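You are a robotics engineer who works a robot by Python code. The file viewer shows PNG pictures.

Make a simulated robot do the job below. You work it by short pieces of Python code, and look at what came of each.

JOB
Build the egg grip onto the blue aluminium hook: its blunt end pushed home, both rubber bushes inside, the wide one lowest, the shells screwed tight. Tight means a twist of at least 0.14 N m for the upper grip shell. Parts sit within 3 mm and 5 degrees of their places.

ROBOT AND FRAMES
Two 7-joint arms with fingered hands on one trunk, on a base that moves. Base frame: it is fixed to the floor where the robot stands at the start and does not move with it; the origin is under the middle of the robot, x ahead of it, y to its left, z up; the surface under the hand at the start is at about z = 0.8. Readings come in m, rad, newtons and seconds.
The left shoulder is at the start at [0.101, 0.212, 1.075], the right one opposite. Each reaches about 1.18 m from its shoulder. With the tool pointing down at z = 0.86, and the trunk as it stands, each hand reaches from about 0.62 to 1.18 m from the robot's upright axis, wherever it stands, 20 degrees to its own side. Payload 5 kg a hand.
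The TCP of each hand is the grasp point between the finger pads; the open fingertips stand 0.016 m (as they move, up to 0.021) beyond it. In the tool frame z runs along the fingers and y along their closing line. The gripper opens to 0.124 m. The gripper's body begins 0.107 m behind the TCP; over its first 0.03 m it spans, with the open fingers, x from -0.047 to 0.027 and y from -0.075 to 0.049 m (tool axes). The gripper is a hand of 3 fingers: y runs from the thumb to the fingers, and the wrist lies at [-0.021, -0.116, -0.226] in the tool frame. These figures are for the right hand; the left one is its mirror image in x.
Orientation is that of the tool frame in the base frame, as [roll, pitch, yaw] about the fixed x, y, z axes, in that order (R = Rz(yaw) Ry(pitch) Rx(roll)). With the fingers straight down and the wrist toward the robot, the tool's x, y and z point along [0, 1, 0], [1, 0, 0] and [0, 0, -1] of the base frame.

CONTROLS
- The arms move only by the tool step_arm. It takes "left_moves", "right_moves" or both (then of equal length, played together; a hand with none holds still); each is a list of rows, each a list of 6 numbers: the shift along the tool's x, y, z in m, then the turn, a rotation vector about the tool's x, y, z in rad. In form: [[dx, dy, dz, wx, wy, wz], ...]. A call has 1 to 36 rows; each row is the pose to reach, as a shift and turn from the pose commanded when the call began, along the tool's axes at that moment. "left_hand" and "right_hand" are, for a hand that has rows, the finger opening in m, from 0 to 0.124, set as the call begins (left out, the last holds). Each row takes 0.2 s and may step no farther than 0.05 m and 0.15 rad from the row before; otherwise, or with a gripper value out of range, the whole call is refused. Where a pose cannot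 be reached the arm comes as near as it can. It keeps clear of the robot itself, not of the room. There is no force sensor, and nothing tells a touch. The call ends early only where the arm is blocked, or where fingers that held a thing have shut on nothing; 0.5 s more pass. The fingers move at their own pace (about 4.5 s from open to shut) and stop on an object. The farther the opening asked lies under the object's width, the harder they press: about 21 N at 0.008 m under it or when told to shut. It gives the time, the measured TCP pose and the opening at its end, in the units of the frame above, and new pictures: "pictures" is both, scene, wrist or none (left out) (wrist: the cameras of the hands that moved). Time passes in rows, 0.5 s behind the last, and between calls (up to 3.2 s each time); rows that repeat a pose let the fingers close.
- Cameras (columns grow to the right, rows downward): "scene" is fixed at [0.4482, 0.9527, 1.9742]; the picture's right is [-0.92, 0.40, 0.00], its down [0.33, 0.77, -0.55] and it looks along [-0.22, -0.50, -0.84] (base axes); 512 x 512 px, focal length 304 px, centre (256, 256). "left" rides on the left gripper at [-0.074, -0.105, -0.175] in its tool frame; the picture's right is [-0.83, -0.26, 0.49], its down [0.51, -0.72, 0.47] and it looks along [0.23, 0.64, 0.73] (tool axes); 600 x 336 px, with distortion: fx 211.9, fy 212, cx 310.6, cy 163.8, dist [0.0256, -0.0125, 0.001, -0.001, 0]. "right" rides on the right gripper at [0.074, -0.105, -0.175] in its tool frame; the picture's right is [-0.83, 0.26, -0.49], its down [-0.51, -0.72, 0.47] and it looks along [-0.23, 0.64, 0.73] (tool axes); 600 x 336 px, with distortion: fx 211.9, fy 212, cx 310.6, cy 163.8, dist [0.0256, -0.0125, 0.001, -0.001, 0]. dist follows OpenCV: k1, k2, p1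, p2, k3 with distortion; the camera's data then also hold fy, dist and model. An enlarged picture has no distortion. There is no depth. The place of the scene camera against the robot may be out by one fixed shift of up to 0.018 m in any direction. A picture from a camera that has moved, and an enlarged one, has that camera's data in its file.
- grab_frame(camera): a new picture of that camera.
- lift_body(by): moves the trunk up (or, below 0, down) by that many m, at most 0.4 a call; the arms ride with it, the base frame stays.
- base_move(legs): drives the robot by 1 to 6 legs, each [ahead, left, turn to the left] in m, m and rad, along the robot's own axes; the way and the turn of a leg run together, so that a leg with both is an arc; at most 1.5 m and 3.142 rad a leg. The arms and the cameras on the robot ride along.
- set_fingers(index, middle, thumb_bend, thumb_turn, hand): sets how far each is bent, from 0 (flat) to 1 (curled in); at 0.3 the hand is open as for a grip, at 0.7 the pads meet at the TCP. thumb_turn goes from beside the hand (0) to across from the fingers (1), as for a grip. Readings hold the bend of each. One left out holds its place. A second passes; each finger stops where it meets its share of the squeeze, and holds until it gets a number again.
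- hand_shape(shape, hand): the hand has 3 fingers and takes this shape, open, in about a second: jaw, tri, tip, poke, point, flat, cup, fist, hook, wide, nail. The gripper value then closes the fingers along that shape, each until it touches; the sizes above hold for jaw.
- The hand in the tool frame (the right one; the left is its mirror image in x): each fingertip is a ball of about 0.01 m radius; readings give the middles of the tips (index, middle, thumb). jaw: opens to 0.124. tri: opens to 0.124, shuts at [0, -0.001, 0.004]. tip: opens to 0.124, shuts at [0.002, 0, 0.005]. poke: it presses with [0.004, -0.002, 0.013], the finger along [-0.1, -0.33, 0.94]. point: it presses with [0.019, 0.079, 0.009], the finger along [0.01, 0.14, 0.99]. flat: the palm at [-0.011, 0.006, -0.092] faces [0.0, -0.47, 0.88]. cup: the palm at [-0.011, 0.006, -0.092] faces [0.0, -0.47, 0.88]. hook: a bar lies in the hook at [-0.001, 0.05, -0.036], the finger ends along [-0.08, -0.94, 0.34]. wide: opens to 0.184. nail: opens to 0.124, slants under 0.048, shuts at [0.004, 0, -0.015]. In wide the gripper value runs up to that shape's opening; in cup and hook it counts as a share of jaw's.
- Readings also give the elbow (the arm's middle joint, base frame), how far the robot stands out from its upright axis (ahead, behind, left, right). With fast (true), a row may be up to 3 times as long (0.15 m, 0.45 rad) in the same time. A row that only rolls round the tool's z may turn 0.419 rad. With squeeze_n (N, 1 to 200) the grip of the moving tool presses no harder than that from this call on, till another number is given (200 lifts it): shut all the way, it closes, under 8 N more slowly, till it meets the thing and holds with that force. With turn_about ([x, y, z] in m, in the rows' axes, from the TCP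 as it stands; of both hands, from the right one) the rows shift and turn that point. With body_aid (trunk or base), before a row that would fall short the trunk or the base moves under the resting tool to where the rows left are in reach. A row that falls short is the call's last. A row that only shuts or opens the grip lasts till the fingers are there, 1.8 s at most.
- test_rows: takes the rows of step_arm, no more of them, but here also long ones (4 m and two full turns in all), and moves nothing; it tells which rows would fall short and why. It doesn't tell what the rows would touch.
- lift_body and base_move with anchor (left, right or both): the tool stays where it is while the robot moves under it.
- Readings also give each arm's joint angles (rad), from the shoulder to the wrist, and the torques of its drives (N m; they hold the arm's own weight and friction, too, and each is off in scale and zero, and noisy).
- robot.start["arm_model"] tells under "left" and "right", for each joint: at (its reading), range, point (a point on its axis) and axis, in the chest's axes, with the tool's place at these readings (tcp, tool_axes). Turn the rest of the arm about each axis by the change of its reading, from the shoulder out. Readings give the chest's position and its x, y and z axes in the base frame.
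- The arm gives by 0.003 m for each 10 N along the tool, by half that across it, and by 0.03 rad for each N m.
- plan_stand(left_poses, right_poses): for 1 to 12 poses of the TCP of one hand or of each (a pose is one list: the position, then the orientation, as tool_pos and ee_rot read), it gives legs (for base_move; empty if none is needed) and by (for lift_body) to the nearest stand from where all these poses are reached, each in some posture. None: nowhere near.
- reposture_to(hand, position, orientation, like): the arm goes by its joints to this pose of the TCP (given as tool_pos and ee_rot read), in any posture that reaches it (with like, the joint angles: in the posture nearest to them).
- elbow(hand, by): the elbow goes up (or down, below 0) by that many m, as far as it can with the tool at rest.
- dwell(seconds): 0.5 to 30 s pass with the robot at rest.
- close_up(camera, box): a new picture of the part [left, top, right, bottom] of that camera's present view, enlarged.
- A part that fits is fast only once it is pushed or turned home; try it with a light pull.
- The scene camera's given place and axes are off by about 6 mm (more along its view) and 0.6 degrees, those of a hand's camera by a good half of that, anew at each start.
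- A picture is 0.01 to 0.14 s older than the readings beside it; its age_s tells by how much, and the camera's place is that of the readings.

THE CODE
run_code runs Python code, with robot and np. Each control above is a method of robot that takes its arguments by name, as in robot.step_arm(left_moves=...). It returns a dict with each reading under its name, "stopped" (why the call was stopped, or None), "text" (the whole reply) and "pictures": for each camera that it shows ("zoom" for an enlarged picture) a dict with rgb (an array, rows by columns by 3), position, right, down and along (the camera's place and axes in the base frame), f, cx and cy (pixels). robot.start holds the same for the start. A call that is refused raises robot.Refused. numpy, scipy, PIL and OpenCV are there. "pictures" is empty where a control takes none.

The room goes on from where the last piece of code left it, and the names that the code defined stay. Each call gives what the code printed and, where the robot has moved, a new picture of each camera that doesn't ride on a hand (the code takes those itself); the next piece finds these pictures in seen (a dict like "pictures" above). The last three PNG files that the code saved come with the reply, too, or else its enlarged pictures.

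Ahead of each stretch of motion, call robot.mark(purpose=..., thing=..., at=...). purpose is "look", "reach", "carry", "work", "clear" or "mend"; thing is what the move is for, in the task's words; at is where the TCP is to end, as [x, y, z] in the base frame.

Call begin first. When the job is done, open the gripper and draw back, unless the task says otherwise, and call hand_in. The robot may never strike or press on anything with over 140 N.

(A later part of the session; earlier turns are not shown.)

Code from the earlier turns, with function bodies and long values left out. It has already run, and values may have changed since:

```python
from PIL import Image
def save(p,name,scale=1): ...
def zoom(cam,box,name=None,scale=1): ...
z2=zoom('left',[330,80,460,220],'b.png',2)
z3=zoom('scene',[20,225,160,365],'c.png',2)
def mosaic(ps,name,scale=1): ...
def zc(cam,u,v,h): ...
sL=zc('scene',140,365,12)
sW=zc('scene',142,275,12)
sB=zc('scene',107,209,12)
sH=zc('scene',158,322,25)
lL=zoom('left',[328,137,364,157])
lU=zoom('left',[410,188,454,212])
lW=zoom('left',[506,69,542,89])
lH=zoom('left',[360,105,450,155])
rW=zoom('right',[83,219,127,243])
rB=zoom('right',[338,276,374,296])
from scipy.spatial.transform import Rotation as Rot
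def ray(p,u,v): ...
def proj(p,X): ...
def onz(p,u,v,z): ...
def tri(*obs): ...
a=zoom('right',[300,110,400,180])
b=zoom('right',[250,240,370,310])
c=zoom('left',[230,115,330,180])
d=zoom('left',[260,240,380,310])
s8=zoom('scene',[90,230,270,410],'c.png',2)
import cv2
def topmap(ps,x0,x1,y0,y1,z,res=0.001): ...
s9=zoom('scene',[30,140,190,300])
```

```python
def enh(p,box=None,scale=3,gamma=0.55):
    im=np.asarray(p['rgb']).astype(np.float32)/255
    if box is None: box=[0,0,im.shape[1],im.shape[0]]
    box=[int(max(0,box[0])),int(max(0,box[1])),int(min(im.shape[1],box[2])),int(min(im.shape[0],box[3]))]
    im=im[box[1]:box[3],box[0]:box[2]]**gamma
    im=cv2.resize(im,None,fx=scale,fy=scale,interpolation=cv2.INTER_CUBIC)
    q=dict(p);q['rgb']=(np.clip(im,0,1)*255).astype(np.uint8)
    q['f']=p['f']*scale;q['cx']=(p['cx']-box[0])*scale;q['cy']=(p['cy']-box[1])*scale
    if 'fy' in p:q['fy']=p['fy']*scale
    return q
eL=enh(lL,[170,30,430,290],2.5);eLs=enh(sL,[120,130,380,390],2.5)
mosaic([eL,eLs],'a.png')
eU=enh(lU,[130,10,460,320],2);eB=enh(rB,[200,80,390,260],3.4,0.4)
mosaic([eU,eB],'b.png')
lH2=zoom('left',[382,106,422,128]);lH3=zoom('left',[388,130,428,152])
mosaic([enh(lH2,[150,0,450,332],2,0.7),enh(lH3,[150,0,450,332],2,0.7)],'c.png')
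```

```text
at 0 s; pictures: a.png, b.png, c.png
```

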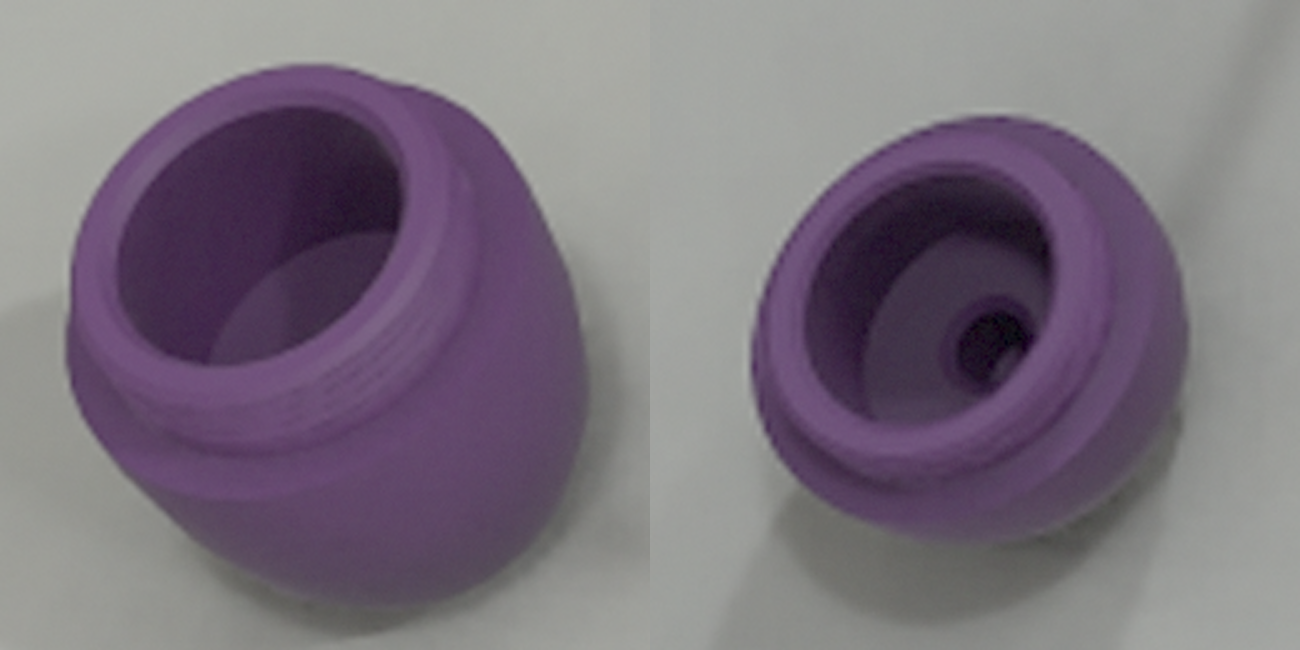

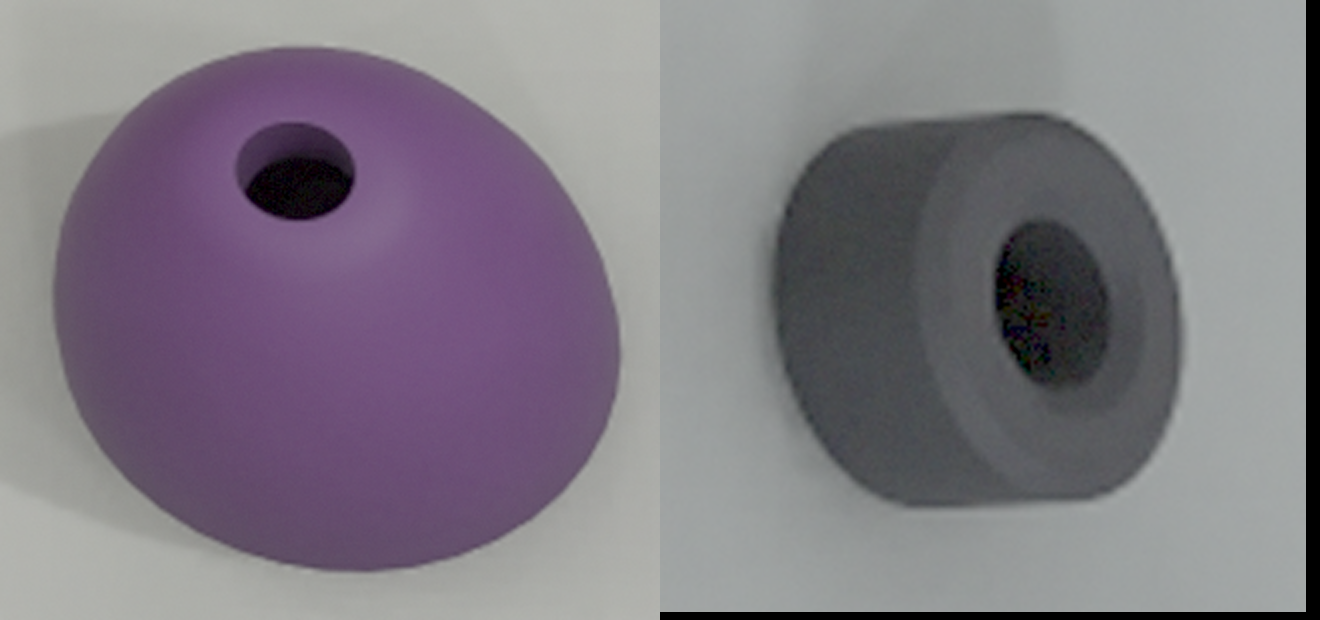

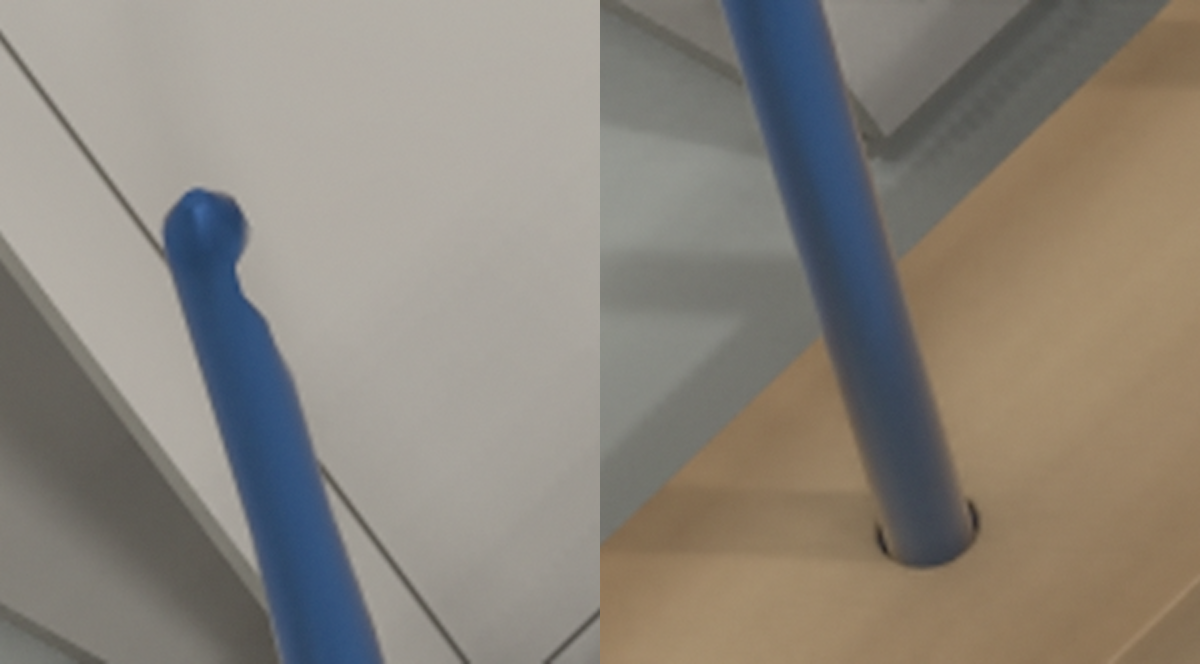

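```python
from scipy.optimize import least_squares
def circ_z(p,pts,z):
    P=np.array([onz(p,u,v,z)[:2] for u,v in pts])
    s=least_squares(lambda a:np.linalg.norm(P-a[:2],axis=1)-a[2],[*P.mean(0),0.01])
    return s.x,np.abs(s.fun).max()
def circ_axis(p,pts,xy,z0):
    s=least_squares(lambda a:[np.linalg.norm(onz(p,u,v,a[0])[:2]-xy)-a[1] for u,v in pts],[z0,0.01])
    return s.x,np.abs(s.fun).max()
zt=0.829
c,e=circ_z(eL,[(118,270),(135,205),(200,137),(300,106),(370,128),(403,195),(385,265),(310,340),(220,366),(150,343)],zt);print('L bore',c,e)
print('L floor',circ_axis(eL,[(208,355),(225,310),(270,265),(320,240),(380,231)],c[:2],0.81))
print('L neck top',circ_axis(eL,[(70,290),(85,205),(150,125),(230,78),(310,64),(370,75)],c[:2],0.83))
print('L neck bot',circ_axis(eL,[(150,437),(230,456),(320,437),(410,372),(465,290),(478,230)],c[:2],0.82))
print('L shoulder',circ_axis(eL,[(66,350),(85,420),(160,487),(240,500),(320,485),(400,82),(460,105)],c[:2],0.82))
cL=c
c2,e=circ_z(eLs,[(804-650,325),(830-650,245),(890-650,190),(960-650,173),(1025-650,200),(1053-650,275),(1025-650,355),(960-650,412),(900-650,423),(830-650,393)],zt);print('L bore s',c2,e)
print('L floor s',circ_axis(eLs,[(864-650,390),(875-650,325),(915-650,265),(970-650,237),(1020-650,235)],c2[:2],0.81))
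print('L socket s',circ_axis(eLs,[(957-650,355),(968-650,325),(1000-650,310),(1028-650,322),(975-650,385)],c2[:2],0.81))
print('L socket chamfer s',circ_axis(eLs,[(940-650,355),(957-650,312),(1000-650,293),(1035-650,305),(965-650,397)],c2[:2],0.81))
c,e=circ_z(eU,[(120,460),(200,530),(280,561),(360,571),(450,560),(540,510),(600,435),(620,360)],0.797);print('U base',c,e)
print('U hole',circ_axis(eU,[(236,170),(255,133),(295,122),(335,135),(356,172),(338,208),(298,220),(255,206)],c[:2],0.83))
print('U hole low',circ_axis(eU,[(246,190),(265,166),(300,156),(335,164),(354,180)],c[:2],0.83))
cU=c
c,e=circ_z(eB,[(776-660,290),(790-660,195),(830-660,140),(790-660,375),(840-660,465),(900-660,503)],0.798);print('B base',c,e)
print('B top',circ_axis(eB,[(1040-660,112),(1110-660,148),(1160-660,230),(1183-660,340),(1160-660,450),(1100-660,497),(917-660,270),(945-660,400)],c[:2],0.81))
print('B hole',circ_axis(eB,[(995-660,290),(1010-660,238),(1045-660,220),(1090-660,250),(1110-660,315),(1095-660,372),(1060-660,390),(1015-660,358)],c[:2],0.81))
cB=c
c,e=circ_z(lW,[(169,585-332),(185,612-332),(250,626-332),(320,613-332),(365,582-332)],0.798);print('W base',c,e)
print('W top',circ_axis(lW,[(197,475-332),(225,432-332),(300,403-332),(370,406-332),(410,445-332),(370,497-332),(285,518-332),(220,505-332)],c[:2],0.82))
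print('W hole',circ_axis(lW,[(269,465-332),(285,446-332),(315,441-332),(336,455-332),(320,474-332),(292,478-332)],c[:2],0.82))
def draw_circ(p,cs,col=(0,255,0)):
    q=dict(p);im=np.ascontiguousarray(np.asarray(p['rgb']).astype(np.uint8)).copy()
    t=np.linspace(0,2*np.pi,60)
    for cc in cs:
        x,y,z,r=cc[:4]
        uv=proj(p,np.stack([x+r*np.cos(t),y+r*np.sin(t),z+0*t],-1))
        cv2.polylines(im,[np.round(uv*16).astype(np.int32)],False,col,1,cv2.LINE_AA,4)
    q['rgb']=im;return q
mosaic([draw_circ(eL,[(*cL[:2],0.823-h,0.019*np.sqrt(1-(h/0.034)**2)) for h in (0,0.008,0.016,0.022,0.026)]),draw_circ(eU,[(*cU[:2],0.797+h,cU[2]*np.sqrt(1-(h/0.031)**2)) for h in (0,0.008,0.016,0.022,0.026,0.029)])],'a.png')
```

```text
L bore [0.73   0.5255 0.0112] 0.00011679131472561166
L floor (array([0.8135, 0.0104]), np.float64(0.0002511226314887479))
L neck top (array([0.8297, 0.0146]), np.float64(0.00021062855903446198))
L neck bot (array([0.8244, 0.0157]), np.float64(0.0005259705064242556))
L shoulder (array([0.8218, 0.0183]), np.float64(0.00011077391060929087))
L bore s [0.7311 0.5282 0.0111] 0.00011406841651584107
L floor s (array([0.8143, 0.0099]), np.float64(0.0009064987786440454))
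L socket s (array([0.8103, 0.0035]), np.float64(8.796196362178101e-05))
L socket chamfer s (array([0.811 , 0.0048]), np.float64(0.00012464345257729836))
U base [0.5033 0.4286 0.0178] 0.00014484994175529078
U hole (array([0.8313, 0.0037]), np.float64(0.00029770502864779))
U hole low (array([0.8245, 0.0037]), np.float64(0.0002500932393019444))
B base [ 0.7247 -0.3142  0.0077] 7.350754009816714e-05
B top (array([0.8077, 0.0076]), np.float64(0.00024042717310158567))
B hole (array([0.8079, 0.0033]), np.float64(0.0001642045676328121))
W base [0.6413 0.1395 0.0107] 0.00023322723097154476
W top (array([0.8187, 0.0107]), np.float64(0.00018737831962888606))
W hole (array([0.8186, 0.0034]), np.float64(0.00010703976480661622))
at 0 s; pictures: a.png
```

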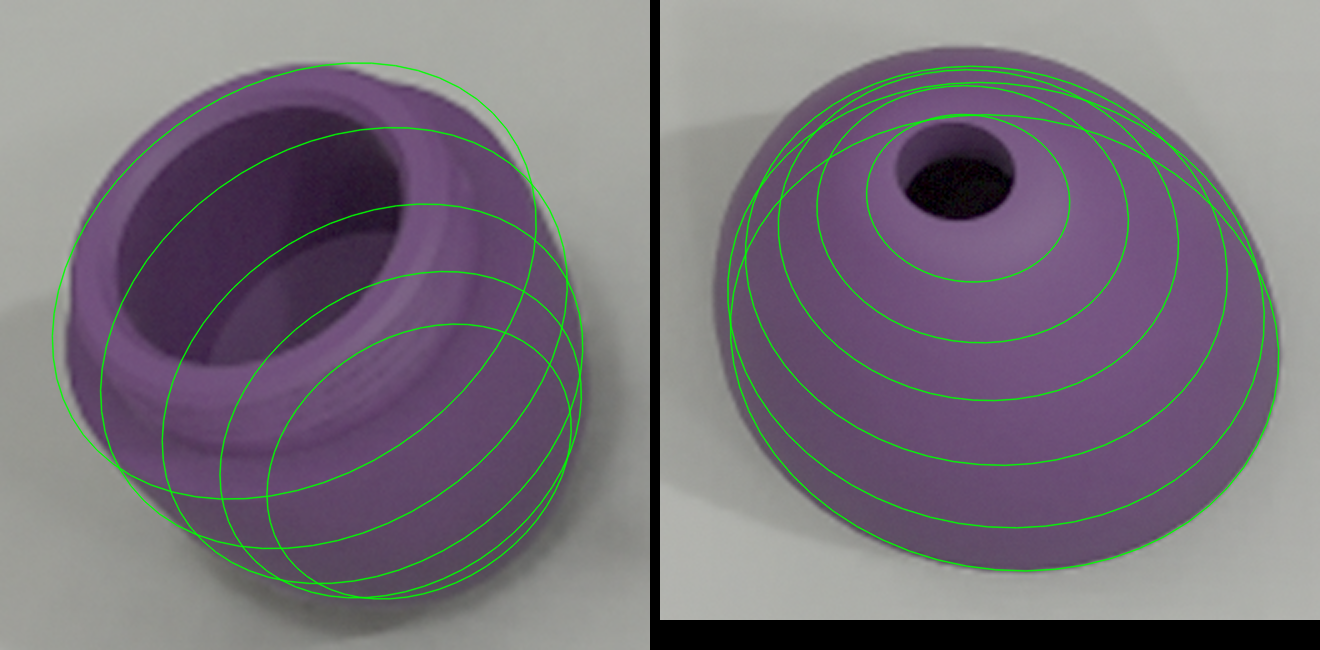

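```python
TA=np.radians(16.5); E1=np.array([np.cos(TA),np.sin(TA),0]); E2=np.array([-np.sin(TA),np.cos(TA),0]); UP=np.array([0,0,1.]); ZT=0.796
O=np.array([0.2976,0.4881,ZT])
def T(d,l,h): return O+d*E1+l*E2+h*UP
def Ti(X): X=np.asarray(X)-O; return np.stack([X@E1,X@E2,X[...,2]],-1)
R0=np.array([[0,1,0],[1,0,0],[0,0,-1.]]).T
def Rz(a): return Rot.from_rotvec([0,0,np.radians(a)]).as_matrix()
def Ry(a): return Rot.from_rotvec([0,np.radians(a),0]).as_matrix()
def Rx(a): return Rot.from_rotvec([np.radians(a),0,0]).as_matrix()
def ori(psi,tilt,pitch=0): # psi yaw rel. table; tilt>0: fingers point to tool +x side (right hand natural), left hand uses tilt<0
    return Rz(np.degrees(TA)+psi)@R0@Ry(tilt)@Rx(pitch)
def rpy(R): return Rot.from_matrix(R).as_euler('xyz')
def Rm(e): return Rot.from_euler('xyz',e).as_matrix()
print(Rz(-16.5)@ori(0,30),Rz(-16.5)@ori(0,-58))
AM=robot.start['arm_model']
def fk(side,q,chest):
    m=AM[side];R=np.eye(3);t=np.zeros(3);pts=[];axs=[]
    for i in range(7):
        a=np.array(m['axis'][i]);p=np.array(m['point'][i])
        pts.append(R@p+t);axs.append(R@a)
        Ri=Rot.from_rotvec(a/np.linalg.norm(a)*(q[i]-m['at'][i])).as_matrix()
        t=R@(p-Ri@p)+t;R=R@Ri
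    cp,cR=chest
    return cp+cR@(R@np.array(m['tcp'])+t),cR@R@np.array(m['tool_axes']).T,np.array([cp+cR@p for p in pts]),np.array([cR@a for a in axs])
def chest_of(s): return np.array(s['chest position']),np.array(s['chest axes']).T
S=robot.start
print(fk('right',S['right_joint angles'],chest_of(S))[:3])
def ik(side,p,R,chest,q0,w=0.02):
    rg=np.array(AM[side]['range']);mid=rg.mean(1);hw=(rg[:,1]-rg[:,0])/2
    def f(q):
        a,b,_,_=fk(side,q,chest)
        return np.r_[(a-p)*10,Rot.from_matrix(b@R.T).as_rotvec()*3,w*((q-mid)/hw)**3,0.002*(q-q0)]
    s=least_squares(f,np.clip(q0,rg[:,0]+1e-3,rg[:,1]-1e-3),bounds=(rg[:,0],rg[:,1]),max_nfev=60)
    return s.x,np.linalg.norm(s.fun[:6]),np.min(hw-np.abs(s.x-mid))
Pd,Pl=0.075,-0.065
keyR={'hook':(T(.288,-.175,.11),ori(0,0)),'hookup':(T(.288,-.175,.17),ori(0,0)),'hookP':(T(Pd,Pl,.17),ori(20,0)),'W':(T(.231,-.426,.015),ori(25,30)),'B':(T(.183,-.896,.011),ori(0,30)),
'top':(T(Pd,Pl,.19),ori(0,30)),'U':(T(.186,-.112,.012),ori(0,30)),'s+':(T(Pd,Pl,.045),ori(65,30)),'s-':(T(Pd,Pl,.045),ori(-55,30))}
keyL={'L':(T(.427,-.087,.015),ori(10,-58)),'P':(T(Pd,Pl,.015),ori(0,-58))}
print(robot.plan_stand(left_poses=[[*map(float,p),*map(float,rpy(R))] for p,R in keyL.values()],right_poses=[[*map(float,p),*map(float,rpy(R))] for p,R in keyR.values()])['text'])
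for (bd,bl,hd,lift,bow) in [(-0.55,-0.22,0,0.2,36.7),(-0.55,-0.22,0,0.2,15),(-0.62,-0.22,0,0,36.7)]:
    b=T(bd,bl,0);b[2]=0;Rb=Rz(16.5+hd);ch=(b+Rb@np.array([0.085,0,1.087+lift]),Rb@Ry(bow))
    print('stand',b,lift,bow)
    for side,K in (('left',keyL),('right',keyR)):
        for n,(p,R) in K.items():
            q,e,mg=ik(side,p,R,ch,np.array(S[side+'_joint angles']));print(' ',side,n,q.round(2),round(e,3),round(mg,2),'elbow',Ti(fk(side,q,ch)[2][3]).round(2))
```

```text
[[-0.     1.    -0.   ]
 [ 0.866  0.     0.5  ]
 [ 0.5    0.    -0.866]] [[ 0.      1.      0.    ]
 [ 0.5299 -0.     -0.848 ]
 [-0.848   0.     -0.5299]]
(array([ 0.6913, -0.052 ,  1.0587]), array([[-0.0001,  1.    , -0.0025],
       [ 1.    ,  0.0001, -0.0013],
       [-0.0013, -0.0025, -1.    ]]), array([[ 0.1011, -0.1287,  1.0747],
       [ 0.1011, -0.2124,  1.0747],
       [ 0.2229, -0.286 ,  1.0559],
       [ 0.5246, -0.4336,  1.0324],
       [ 0.5651, -0.3217,  1.1167],
       [ 0.5761, -0.073 ,  1.2846],
       [ 0.6091, -0.073 ,  1.2406]]))
legs: [[0.0, 0.0, 0.262]]
by: 0.0
stand [-0.1673  0.121   0.    ] 0.2 36.7
  left L [ 1.27  0.4  -0.46  1.12  1.32 -0.65  0.36] 0.0 0.8 elbow [-0.16  0.16  0.14]
  left P [ 0.51  0.63 -0.14  1.98  1.29 -0.75  0.44] 0.0 0.53 elbow [-0.46  0.27  0.09]
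  right hook [ 1.88  0.42 -1.43  1.64  0.66 -1.37  1.26] 0.0 0.64 elbow [-0.02 -0.6   0.34]
  right hookup [ 1.95  0.43 -1.41  1.68  0.73 -1.43  1.24] 0.0 0.58 elbow [-0.01 -0.6   0.37]
  right hookP [ 2.04  0.36 -1.59  2.08  0.75 -1.46  1.41] 0.0 0.43 elbow [ 0.   -0.57  0.4 ]
  right W [ 1.19  0.75 -0.6   1.55  1.4  -1.01  0.02] 0.0 0.96 elbow [-0.23 -0.74  0.18]
  right B [ 0.98  0.96 -0.04  1.02  1.64 -1.15 -0.41] 0.0 0.86 elbow [-0.32 -0.82  0.23]
  right top [ 1.7   0.49 -1.3   2.2   0.53 -1.38  1.75] 0.0 0.31 elbow [-0.06 -0.63  0.27]
  right U [ 1.31  0.46 -1.05  1.83  0.4  -1.04  1.33] 0.0 0.69 elbow [-0.16 -0.62  0.14]
  right s+ [ 1.52  0.42 -1.16  1.65  1.48 -1.06 -0.  ] 0.0 0.82 elbow [-0.09 -0.6   0.2 ]
  right s- [ 0.84 -0.1  -0.87  1.95 -0.69 -1.79  1.74] 0.001 0.22 elbow [-0.33 -0.36  0.02]
stand [-0.1673  0.121   0.    ] 0.2 15
  left L [ 0.87  0.36 -0.4   1.12  1.28 -0.68  0.34] 0.0 0.77 elbow [-0.16  0.15  0.13]
  left P [ 0.12  0.6  -0.12  1.98  1.29 -0.76  0.41] 0.0 0.54 elbow [-0.47  0.26  0.09]
  right hook [ 1.53  0.43 -1.49  1.65  0.68 -1.34  1.29] 0.0 0.67 elbow [-0.01 -0.6   0.36]
  right hookup [ 1.66  0.44 -1.54  1.68  0.79 -1.36  1.32] 0.0 0.65 elbow [-0.   -0.6   0.41]
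  right hookP [ 1.72  0.36 -1.66  2.08  0.77 -1.41  1.46] 0.0 0.43 elbow [ 0.01 -0.56  0.43]
  right W [ 0.85  0.8  -0.7   1.55  1.46 -0.94  0.03] 0.0 0.96 elbow [-0.23 -0.76  0.21]
  right B [ 0.63  1.09 -0.33  1.02  1.9  -1.   -0.45] 0.0 0.96 elbow [-0.33 -0.85  0.28]
  right top [ 1.33  0.5  -1.33  2.2   0.52 -1.37  1.77] 0.0 0.31 elbow [-0.06 -0.63  0.28]
  right U [ 0.95  0.48 -1.1   1.82  0.4  -1.02  1.37] 0.0 0.69 elbow [-0.15 -0.62  0.16]
  right s+ [ 1.13  0.42 -1.18  1.65  1.48 -1.04 -0.01] 0.0 0.83 elbow [-0.09 -0.6   0.21]
  right s- [ 0.49 -0.06 -0.92  1.94 -0.65 -1.82  1.8 ] 0.0 0.19 elbow [-0.32 -0.37  0.03]
stand [-0.2344  0.1011  0.    ] 0 36.7
  left L [-0.83  2.57  0.95  1.11  0.4   0.22  2.63] 0.001 0.0 elbow [-0.1   0.23  0.3 ]
  left P [ 0.9   0.87 -0.27  2.09  1.28 -0.83  0.9 ] 0.0 0.43 elbow [-0.41  0.35 -0.02]
  right hook [ 2.17  0.36 -1.4   1.47  0.95 -1.42  1.09] 0.0 0.58 elbow [-0.06 -0.57  0.27]
  right hookup [ 2.25  0.35 -1.39  1.44  1.02 -1.46  1.07] 0.0 0.55 elbow [-0.06 -0.56  0.31]
  right hookP [ 2.31  0.35 -1.43  1.91  1.11 -1.48  1.21] 0.0 0.53 elbow [-0.06 -0.56  0.33]
  right W [ 1.63  0.82 -0.83  1.5   1.58 -1.12  0.17] 0.0 0.89 elbow [-0.22 -0.76  0.11]
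  right B [ 1.38  1.06 -0.28  1.01  1.62 -1.3  -0.21] 0.0 0.71 elbow [-0.33 -0.84  0.12]
  right top [ 2.12  0.48 -1.26  2.05  0.97 -1.37  1.72] 0.0 0.47 elbow [-0.08 -0.62  0.25]
  right U [ 1.75  0.5  -1.17  1.81  0.75 -1.15  1.41] 0.0 0.7 elbow [-0.12 -0.63  0.1 ]
  right s+ [ 1.82  0.39 -1.12  1.59  1.69 -1.21  0.08] 0.0 0.79 elbow [-0.09 -0.58  0.12]
  right s- [ 2.22  0.18 -1.69  1.96  0.85 -1.9   2.84] 0.0 0.11 elbow [-0.04 -0.48  0.28]
at 0 s; pictures: scene
```

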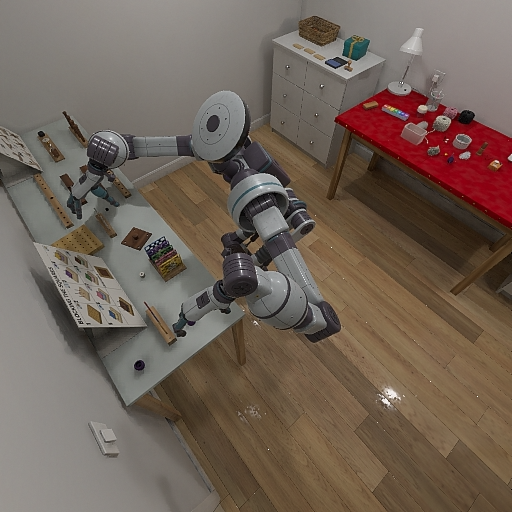

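```python
def upd(r,pr=True):
    global S
    S=r
    if pr: print(r['text'])
    return r
b=T(-0.56,-0.25,0);th=TA
M=np.array([[np.sin(th),-(1-np.cos(th))],[1-np.cos(th),np.sin(th)]])/th
al=np.linalg.solve(M,b[:2]);print(b,al)
robot.mark(purpose='reach',thing='lower grip shell',at=[0.731,0.526,0.811])
upd(robot.lift_body(by=0.2))
upd(robot.base_move(legs=[[float(al[0]),float(al[1]),float(th)]]))
```

```text
[-0.1683  0.0893  0.796 ] [-0.1543  0.113 ]
clock: 3.0
left_tool_pos: [0.4478, 0.5679, 1.2956]
left_ee_rot: [-3.138, 0.003, 1.57]
left_finger_gap: 0.1237
left_shape: jaw
left_bend: [0.3, 0.3, 0.3, 0.97]
left_fingertips: [[-0.0084, 0.0711, 0.0036], [0.0159, 0.0708, 0.0053], [0.0008, -0.0721, 0.0017]]
left_joint angles: [0.503, 1.267, 0.859, 2.086, 1.473, -1.929, 0.297]
left_joint torques: [11.42, 35.83, 10.39, -0.68, -0.26, 1.43, 0.15]
left_elbow: [0.0963, 0.677, 1.157]
right_tool_pos: [0.6928, -0.051, 1.2584]
right_ee_rot: [-3.138, -0.001, 1.573]
right_finger_gap: 0.1236
right_shape: jaw
right_bend: [0.3, 0.3, 0.3, 0.97]
right_fingertips: [[0.0096, 0.0704, 0.004], [-0.0162, 0.0717, 0.0051], [-0.0009, -0.0717, 0.0013]]
right_joint angles: [1.805, 0.49, -0.838, 1.962, 0.944, -2.009, 1.051]
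right_joint torques: [43.39, 4.5, 18.29, 3.95, -0.94, 0.54, 0.92]
right_elbow: [0.4928, -0.4117, 1.2134]
trunk travel left (down, up): [-0.463, 0.1]
robot x, y, heading: [-0.004, -0.0001, 0.002]
stands out: [0.789, 0.26, 0.757, 0.504]
chest position: [0.0468, 0.0001, 1.2785]
chest axes: [[0.9111, -0.0001, -0.4121], [0.0001, 1.0, -0.0001], [0.4121, 0.0001, 0.9111]]
clock: 5.2
left_tool_pos: [0.0927, 0.7576, 1.2977]
left_ee_rot: [3.141, 0.001, 1.865]
left_finger_gap: 0.1237
left_shape: jaw
left_bend: [0.3, 0.3, 0.3, 0.97]
left_fingertips: [[-0.0084, 0.0711, 0.0036], [0.0158, 0.0722, 0.0051], [0.0008, -0.0721, 0.0017]]
left_joint angles: [0.503, 1.267, 0.859, 2.087, 1.475, -1.929, 0.298]
left_joint torques: [12.01, 35.53, 9.79, 0.69, -0.36, 1.54, 0.31]
left_elbow: [-0.2746, 0.76, 1.155]
right_tool_pos: [0.5054, 0.236, 1.2588]
right_ee_rot: [-3.141, -0.001, 1.867]
right_finger_gap: 0.1236
right_shape: jaw
right_bend: [0.3, 0.3, 0.3, 0.97]
right_fingertips: [[0.0096, 0.0704, 0.004], [-0.0162, 0.0717, 0.0051], [-0.0009, -0.0717, 0.0013]]
right_joint angles: [1.806, 0.489, -0.84, 1.963, 0.942, -2.009, 1.052]
right_joint torques: [43.06, 5.01, 17.69, 4.21, -1.3, 0.57, 0.84]
right_elbow: [0.4254, -0.1691, 1.2136]
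trunk travel left (down, up): [-0.463, 0.1]
robot x, y, heading: [-0.1682, 0.0847, 0.289]
stands out: [0.787, 0.26, 0.757, 0.504]
chest position: [-0.1269, 0.0975, 1.2791]
chest axes: [[0.8723, 0.2645, -0.4114], [-0.2902, 0.957, 0.0], [0.3937, 0.1193, 0.9115]]
at 5 s; pictures: scene
```

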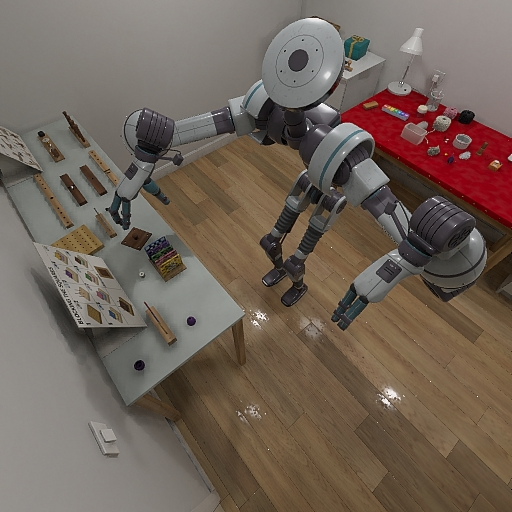

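```python
robot.mark(purpose='reach',thing='lower grip shell',at=[0.731,0.526,0.811])
r=upd(robot.hand_shape(shape='tip',hand='left'),False)
def st(r=None):
    r=r or S
    print('t',r['clock'],'stopped',r['stopped'])
    for s in ('left','right'):
        print(s,r[s+'_tool_pos'],r[s+'_ee_rot'],'gap',r[s+'_finger_gap'],r[s+'_shape'],r[s+'_bend'],r[s+'_fingertips'],'\n   q',r[s+'_joint angles'],'tau',r[s+'_joint torques'])
st()
a=zoom('scene',[320,240,420,340],'a.png',2)
save(robot.grab_frame(camera='left')['pictures']['left'],'b.png',2)
save(robot.grab_frame(camera='right')['pictures']['right'],'c.png',2)
```

```text
t 6.1 stopped None
left [0.0929, 0.7574, 1.2979] [3.141, 0.001, 1.865] gap 0.1164 tip [0.31, 0.9, 0.3, 0.97] [[-0.0005, 0.0711, 0.0033], [0.0127, -0.0037, -0.0512], [0.0008, -0.0721, 0.0017]] 
   q [0.504, 1.269, 0.859, 2.087, 1.475, -1.929, 0.298] tau [11.12, 34.16, 10.2, -0.66, -0.36, 1.52, 0.21]
right [0.5056, 0.2357, 1.2589] [3.142, 0.0, 1.867] gap 0.1236 jaw [0.3, 0.3, 0.3, 0.97] [[0.0096, 0.0704, 0.004], [-0.0162, 0.0717, 0.0051], [-0.0009, -0.0717, 0.0013]] 
   q [1.806, 0.489, -0.838, 1.962, 0.942, -2.009, 1.052] tau [42.67, 4.3, 18.17, 3.66, -1.17, 0.59, 0.77]
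at 7 s; pictures: scene, a.png, b.png, c.png
```

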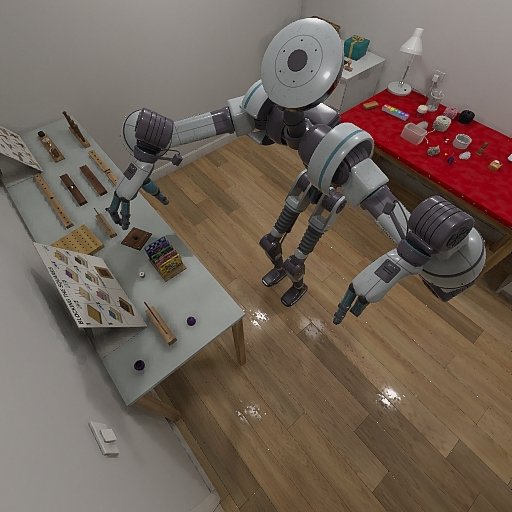

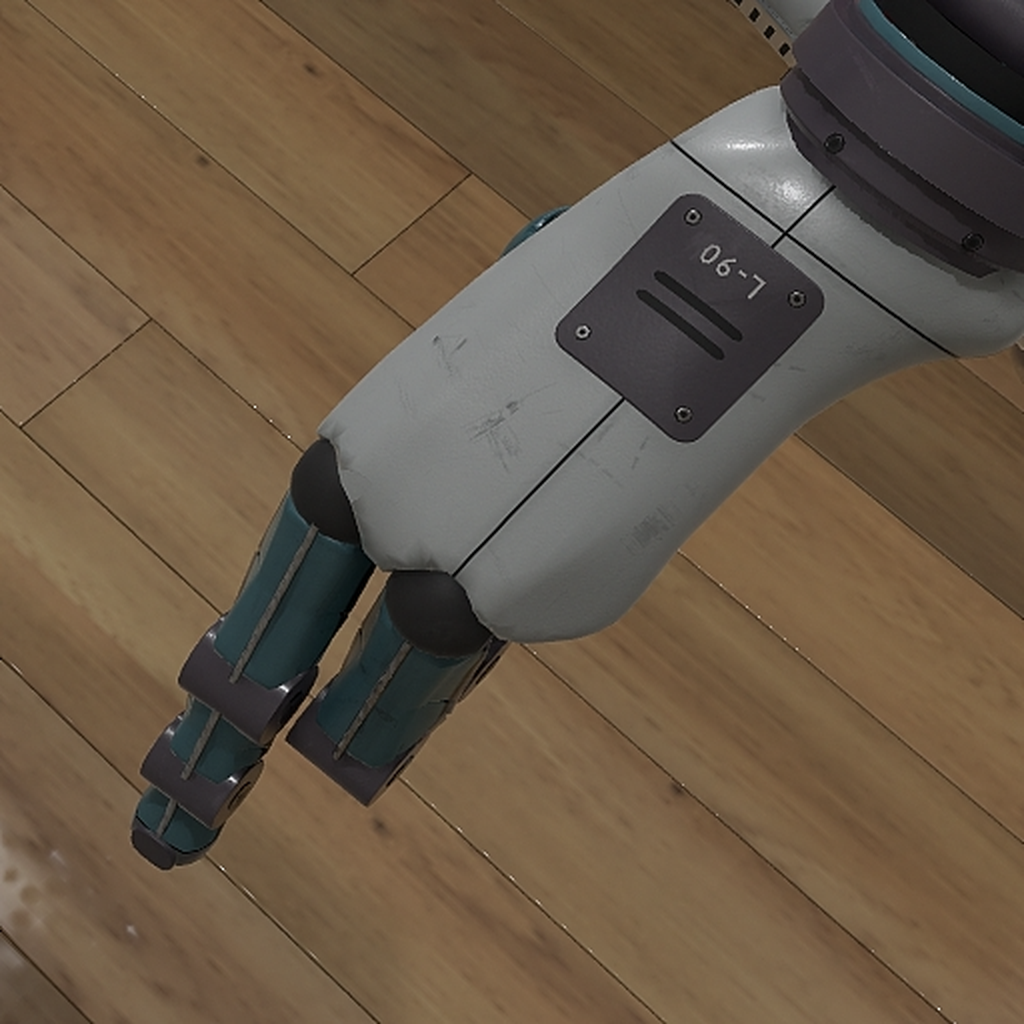

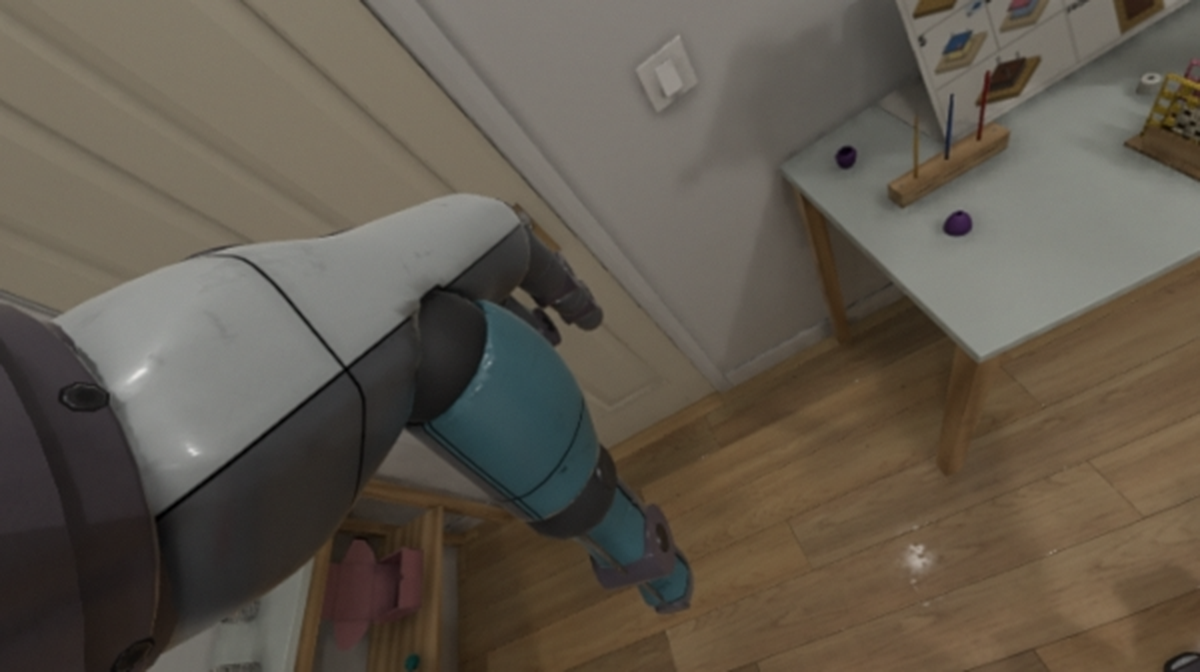

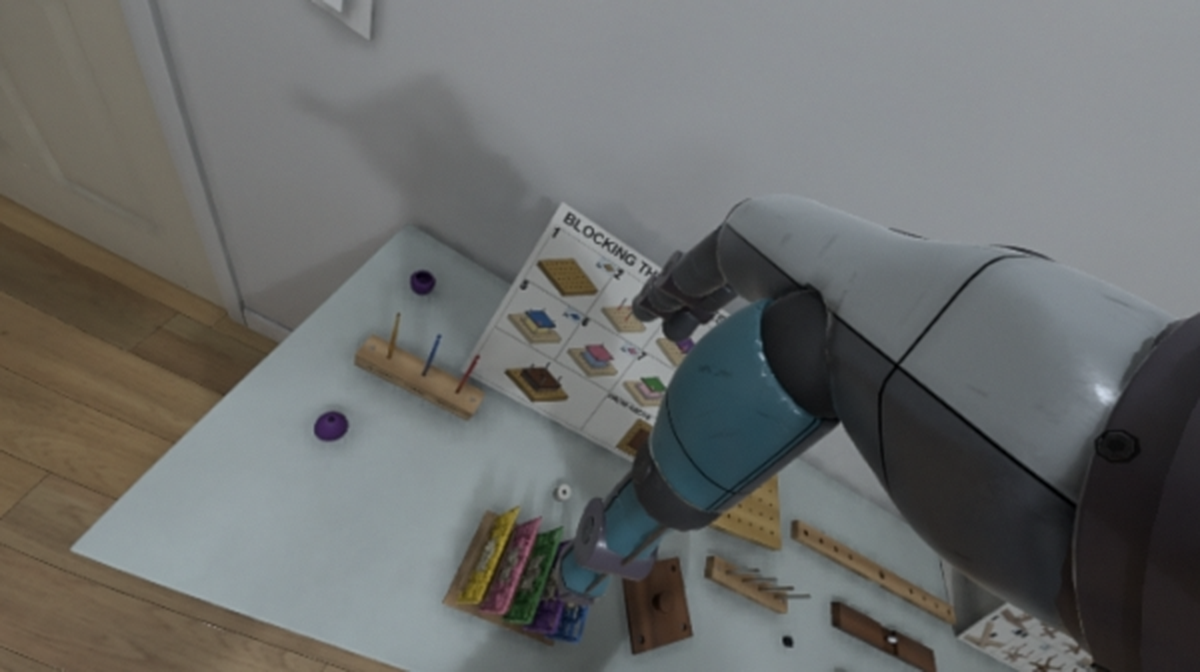

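```python
def pose(side,s=None):
    s=s or S
    return np.array(s[side+'_tool_pos'],float),Rm(s[side+'_ee_rot'])
def camR(p): return np.array([p['right'],p['down'],p['along']]).T
for side in ('left','right'):
    r=robot.grab_frame(camera=side);p=r['pictures'][side]
    print(list(r.keys())[:6])
    t,R=pose(side)
    print(side,R.T@(p['position']-t),(R.T@camR(p)).T.round(4).tolist())
t,R=pose('left',robot.start);print(R.T@(lL['position']-t),(R.T@camR(lL)).T.round(4).tolist())
t,R=pose('right',robot.start);print(R.T@(rW['position']-t),(R.T@camR(rW)).T.round(4).tolist())
CAL={c:np.zeros(6) for c in ('scene','left','right')}
def corr(p,cam,a=None):
    a=CAL[cam] if a is None else a
    raw=p.get('raw',(np.array(p['position']),camR(p)))
    q=dict(p);q['raw']=raw;q['cam']=cam
    u,_,vt=np.linalg.svd(raw[1]);R=u@vt
    q['position']=raw[0]+R@a[:3];R=R@Rot.from_rotvec(a[3:]).as_matrix()
    q['right'],q['down'],q['along']=R.T
    return q
def frame(cam): return corr(robot.grab_frame(camera=cam)['pictures'][cam],cam)
def projd(p,X):
    X=camR(p).T@(np.asarray(X)-p['position']);x,y=X[0]/X[2],X[1]/X[2]
    if p.get('dist') is not None:
        k1,k2,p1,p2,k3=p['dist'];r2=x*x+y*y;k=1+k1*r2+k2*r2*r2
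        x,y=x*k+2*p1*x*y+p2*(r2+2*x*x),y*k+p1*(r2+2*y*y)+2*p2*x*y
    return p['cx']+p['f']*x,p['cy']+p.get('fy',p['f'])*y,X[2]
_fr={}
def look(cam,X,half):
    key=(cam,S['clock'])
    if key not in _fr: _fr[key]=frame(cam)
    p=_fr[key];u,v,z=projd(p,X);H,W=p['rgb'].shape[:2]
    if z<=0 or not(0<u<W and 0<v<H): return None
    h=max(half*p['f']/z,10 if cam!='scene' else 16);w=h*W/H
    box=[max(0,u-w),max(0,v-h),min(W,u+w),min(H,v+h)]
    return corr(zoom(cam,np.round(box)),cam)
def rect(p,C,half,n=300,ax=None):
    e1,e2=(np.array([1,0,0.]),np.array([0,1,0.])) if ax is None else ax
    g=(np.arange(n)-(n-1)/2)*2*half/n
    A,B=np.meshgrid(-g,-g,indexing='ij');P=np.asarray(C)+A[...,None]*e1+B[...,None]*e2
    uv=(proj(p,P)-0.5).astype(np.float32)
    return cv2.remap(np.asarray(p['rgb']).astype(np.uint8),uv[...,0],uv[...,1],cv2.INTER_CUBIC,borderMode=cv2.BORDER_REPLICATE),P
def findcirc(p,C,r,search=0.010,mode='dark',n=240):
    half=search+r*1.3;im,P=rect(p,C,half,n);s=2*half/n;f=im.astype(np.float32)
    if mode=='dark': g=np.log(f.mean(2)+12)
    elif mode=='light': g=-np.log(f.mean(2)+12)
    elif mode=='grey': g=(f[...,0]-f[...,2])/(f.mean(2)+10)
    g=cv2.GaussianBlur(g,(0,0),1.5);gx=cv2.Sobel(g,cv2.CV_32F,1,0);gy=cv2.Sobel(g,cv2.CV_32F,0,1)
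    m=np.hypot(gx,gy);k=1/np.sqrt(m+0.03);gx*=k;gy*=k
    best=None
    for rr in r*np.array([0.92,0.96,1,1.04,1.08]):
        R_=rr/s;N=int(R_+4);yy,xx=np.mgrid[-N:N+1,-N:N+1].astype(np.float32);d=np.hypot(xx,yy)+1e-6;w=np.exp(-(d-R_)**2/2);w/=w.sum()
        sc=cv2.filter2D(gx,-1,(w*xx/d).astype(np.float32))+cv2.filter2D(gy,-1,(w*yy/d).astype(np.float32))
        sc[np.linalg.norm(P-np.asarray(C),axis=2)>search]=-9
        i,j=np.unravel_index(sc.argmax(),sc.shape)
        if best is None or sc[i,j]>best[0]: best=(sc[i,j],i,j,rr)
    sc,i,j,rr=best
    vis=((im/255.)**0.6*255).astype(np.uint8);cv2.circle(vis,(int(j),int(i)),int(round(rr/s)),(0,255,0),1,cv2.LINE_AA)
    return P[i,j],rr,float(sc),vis
def sheet(ims,name,cols=5):
    h=max(i.shape[0] for i in ims);w=max(i.shape[1] for i in ims);cols=min(cols,len(ims));rows=(len(ims)+cols-1)//cols
    M=np.zeros((h*rows,w*cols,3),np.uint8)
    for k,i in enumerate(ims): M[(k//cols)*h:(k//cols)*h+i.shape[0],(k%cols)*w:(k%cols)*w+i.shape[1]]=i
    Image.fromarray(M).save(name)
FE={'L':[np.array([0.7305,0.5265,0.829]),0.0111,'dark'],'U':[np.array([0.5033,0.4286,0.831]),0.0037,'dark'],'W':[np.array([0.641,0.142,0.819]),0.0033,'dark'],'B':[np.array([0.7247,-0.3142,0.808]),0.0033,'dark'],
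's1':[onz(z2,551/2,430/2,0.823),0.0035,'grey'],'s2':[onz(z2,784/2,209/2,0.823),0.0035,'grey']}
OBS=[];vis=[]
def observe(p,name,view,vis,search=0.011):
    C,r,mode=FE[name];X,rr,sc,v=findcirc(p,C,r,search,mode)
    cv2.putText(v,'%d %s %s %.2f'%(len(OBS),view,name,sc),(2,14),0,0.5,(255,255,0),1);vis.append(v)
    OBS.append(dict(p={k:x for k,x in p.items() if k!='rgb'},name=name,view=view,uv=proj(p,X),ok=True));print(len(OBS)-1,view,name,X,round(rr,4))
for p,n in ((lL,'L'),(lU,'U'),(lW,'W'),(z2,'s1'),(lH,'s2')): observe(corr(p,'left'),n,'l0',vis)
for p,n in ((rW,'W'),(rB,'B')): observe(corr(p,'right'),n,'r0',vis)
for cam,view in (('scene','s'),('left','l1'),('right','r1')):
    for n in FE:
        p=look(cam,FE[n][0],0.025)
        if p is not None: observe(p,n,view,vis)
sheet(vis,'a.png')
```

```text
['stopped', 'text', 'taken', 'pictures']
left [-0.0747 -0.104  -0.1761] [[-0.8297, -0.2646, 0.4915], [0.5086, -0.7213, 0.4703], [0.23, 0.6401, 0.733]]
['stopped', 'text', 'taken', 'pictures']
right [ 0.0743 -0.1048 -0.1772] [[-0.8312, 0.26, -0.4915], [-0.5054, -0.722, 0.4727], [-0.2319, 0.6413, 0.7314]]
[-0.0719 -0.1015 -0.1747] [[-0.8299, -0.2631, 0.4919], [0.5075, -0.722, 0.4702], [0.2314, 0.6399, 0.7328]]
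[ 0.0718 -0.1039 -0.1749] [[-0.8303, 0.2607, -0.4927], [-0.5067, -0.7211, 0.4723], [-0.2322, 0.6419, 0.7309]]
0 l0 L [0.73   0.5255 0.829 ] 0.0111
1 l0 U [0.5035 0.4289 0.831 ] 0.0036
2 l0 W [0.6409 0.1399 0.819 ] 0.0033
3 l0 s1 [0.6022 0.4751 0.823 ] 0.0032
4 l0 s2 [0.6466 0.3284 0.823 ] 0.0032
5 r0 W [0.639  0.1456 0.819 ] 0.0033
6 r0 B [ 0.7245 -0.3141  0.808 ] 0.0033
7 s L [0.731  0.5283 0.829 ] 0.0111
8 s U [0.5077 0.4339 0.831 ] 0.0034
9 s W [0.643  0.1464 0.819 ] 0.0032
10 s B [ 0.7288 -0.3148  0.808 ] 0.003
11 s s1 [0.6012 0.4761 0.823 ] 0.0032
12 s s2 [0.6543 0.3207 0.823 ] 0.0032
13 l1 L [0.7329 0.5205 0.829 ] 0.0111
14 l1 U [0.5063 0.425  0.831 ] 0.0036
15 l1 W [0.6432 0.1359 0.819 ] 0.0033
16 l1 B [ 0.7356 -0.3127  0.808 ] 0.003
17 l1 s1 [0.6076 0.4686 0.823 ] 0.0034
18 l1 s2 [0.6518 0.3229 0.823 ] 0.0035
19 r1 L [0.731  0.5308 0.829 ] 0.0111
20 r1 U [0.5046 0.4338 0.831 ] 0.0036
21 r1 W [0.6397 0.1464 0.819 ] 0.0033
22 r1 B [ 0.7232 -0.3112  0.808 ] 0.0033
23 r1 s1 [0.601  0.4835 0.823 ] 0.0032
24 r1 s2 [0.6444 0.3377 0.823 ] 0.0032
at 10 s; pictures: a.png
```

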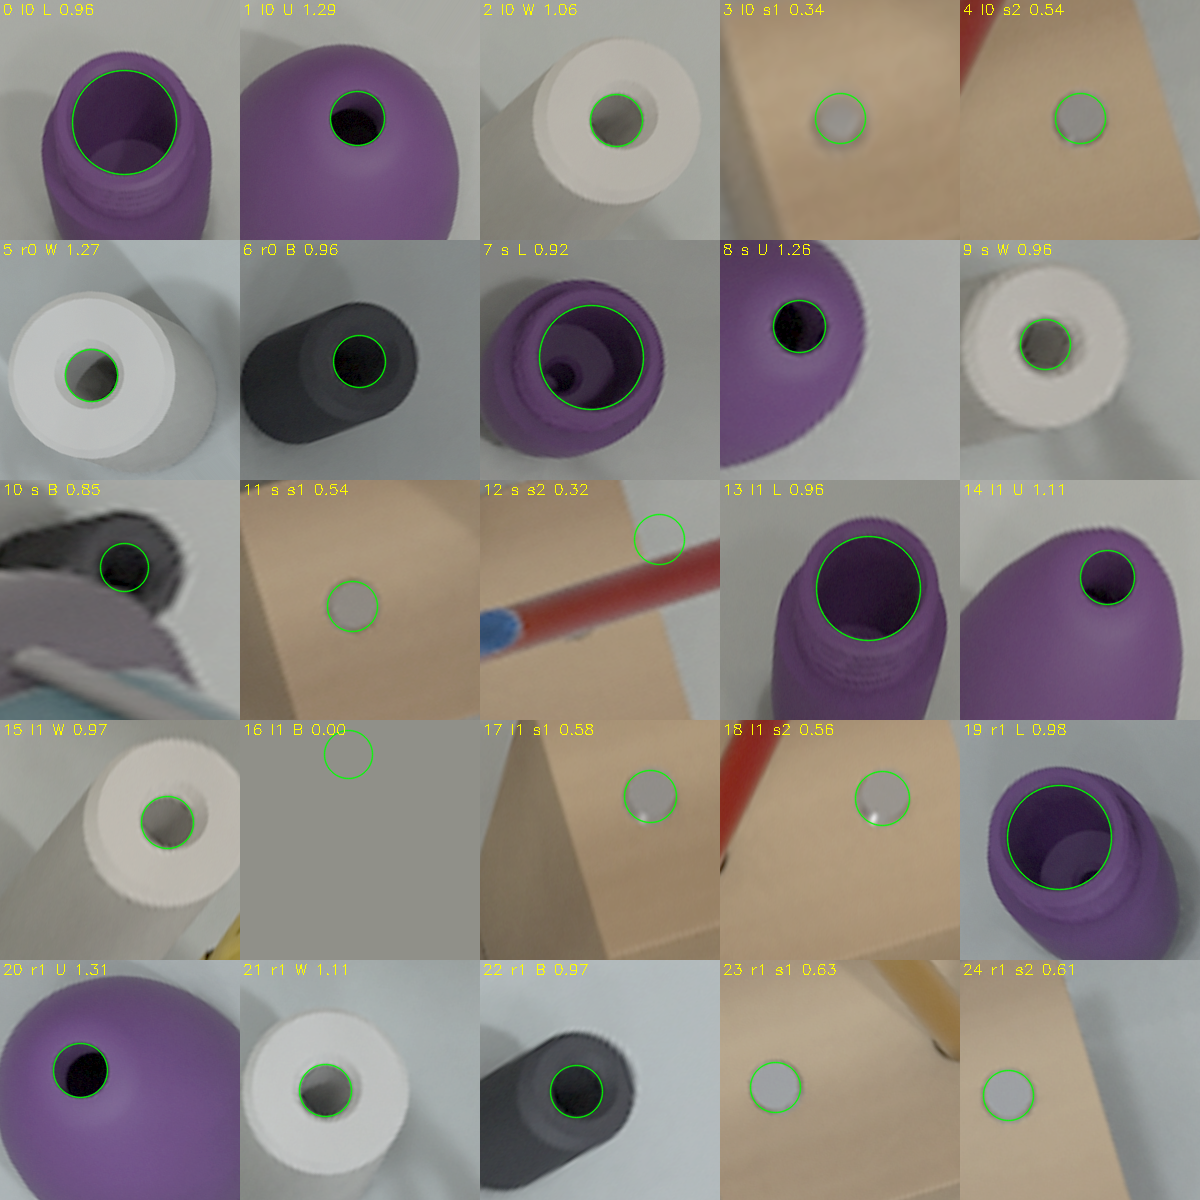

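```python
OBS[12]['ok']=False;OBS[16]['ok']=False
def bundle(pr=True):
    ob=[o for o in OBS if o['ok']];names=sorted({o['name'] for o in ob});views=sorted({o['view'] for o in ob if o['view']!='s'});cams=['scene','left','right']
    def unpack(x):
        return {c:x[6*i:6*i+6] for i,c in enumerate(cams)},{n:x[18+3*i:21+3*i] for i,n in enumerate(names)},{v:x[18+3*len(names)+6*i:24+3*len(names)+6*i] for i,v in enumerate(views)}
    def f(x):
        C,P,V=unpack(x);res=[]
        for o in ob:
            cam=o['p']['cam'];q=corr(o['p'],cam,C[cam]+V.get(o['view'],0));X=P[o['name']]
            oo,d=ray(q,*o['uv']);res+=list(np.cross(X-oo,d)/0.0002)
        res+=list(C['scene']/[.009,.009,.012,.008,.008,.008])
        for c in cams[1:]: res+=list(C[c]/[.0025,.0025,.003,.005,.005,.005])
        for v in views: res+=list(V[v]/[.0012,.0012,.0012,.001,.001,.001])
        return np.array(res)
    x0=np.concatenate([CAL[c] for c in cams]+[FE[n][0] for n in names]+[np.zeros(6*len(views))])
    s=least_squares(f,x0,x_scale=0.003);C,P,V=unpack(s.x);sd=np.sqrt(np.diag(np.linalg.inv(s.jac.T@s.jac)));Cs,Ps,_=unpack(sd)
    CAL.update(C)
    for n in names: FE[n][0]=P[n]
    if pr:
        print('cost',s.cost,'max obs',np.abs(s.fun[:3*len(ob)]).max())
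        for c in cams: print(c,C[c],Cs[c])
        for n in names: print(n,P[n],Ps[n],Ti(P[n]))
        for v in views: print(v,V[v])
    return V
bundle()
a=look('right',T(.13,-.41,.05),0.11);b=look('scene',T(.13,-.41,.05),0.13);c=look('right',T(.2,-.88,.03),0.14);d=look('scene',T(.2,-.88,.03),0.16)
mosaic([a,b,c,d],'a.png');V4=(a,b,c,d)
```

```text
cost 5.147828079595877 max obs 0.5877731106068707
scene [-0.0001 -0.0119  0.0017 -0.0045  0.0021 -0.0023] [0.0049 0.0038 0.0046 0.0033 0.0038 0.0032]
left [ 0.0003  0.0005  0.0012  0.0003 -0.0024  0.0021] [0.002  0.002  0.0022 0.003  0.0026 0.0025]
right [ 0.0002 -0.001   0.0001 -0.0042  0.0001 -0.0042] [0.002  0.002  0.0022 0.0028 0.0031 0.0027]
B [ 0.7237 -0.3148  0.8095] [0.0032 0.0038 0.0043] [ 0.1805 -0.8908  0.0135]
L [0.7255 0.5254 0.834 ] [0.003  0.0025 0.0029] [ 0.4209 -0.0858  0.038 ]
U [0.5027 0.4301 0.8336] [0.0025 0.0022 0.0027] [ 0.1802 -0.1139  0.0376]
W [0.6378 0.1442 0.8218] [0.0026 0.0023 0.0028] [ 0.2285 -0.4264  0.0258]
s1 [0.595  0.4762 0.8352] [0.0027 0.0023 0.0028] [ 0.2817 -0.0958  0.0392]
s2 [0.6379 0.3338 0.835 ] [0.0026 0.0023 0.0028] [ 0.2825 -0.2446  0.039 ]
l0 [ 0.0007 -0.0003 -0.0002  0.0003  0.0005  0.0005]
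l1 [-0.0007  0.0004  0.0004 -0.0003 -0.0006 -0.0004]
r0 [-0.0002 -0.0004 -0.0002 -0.0002  0.0001  0.0005]
r1 [ 0.0003  0.0002  0.0002  0.     -0.0001 -0.0007]
at 12 s; pictures: a.png
```

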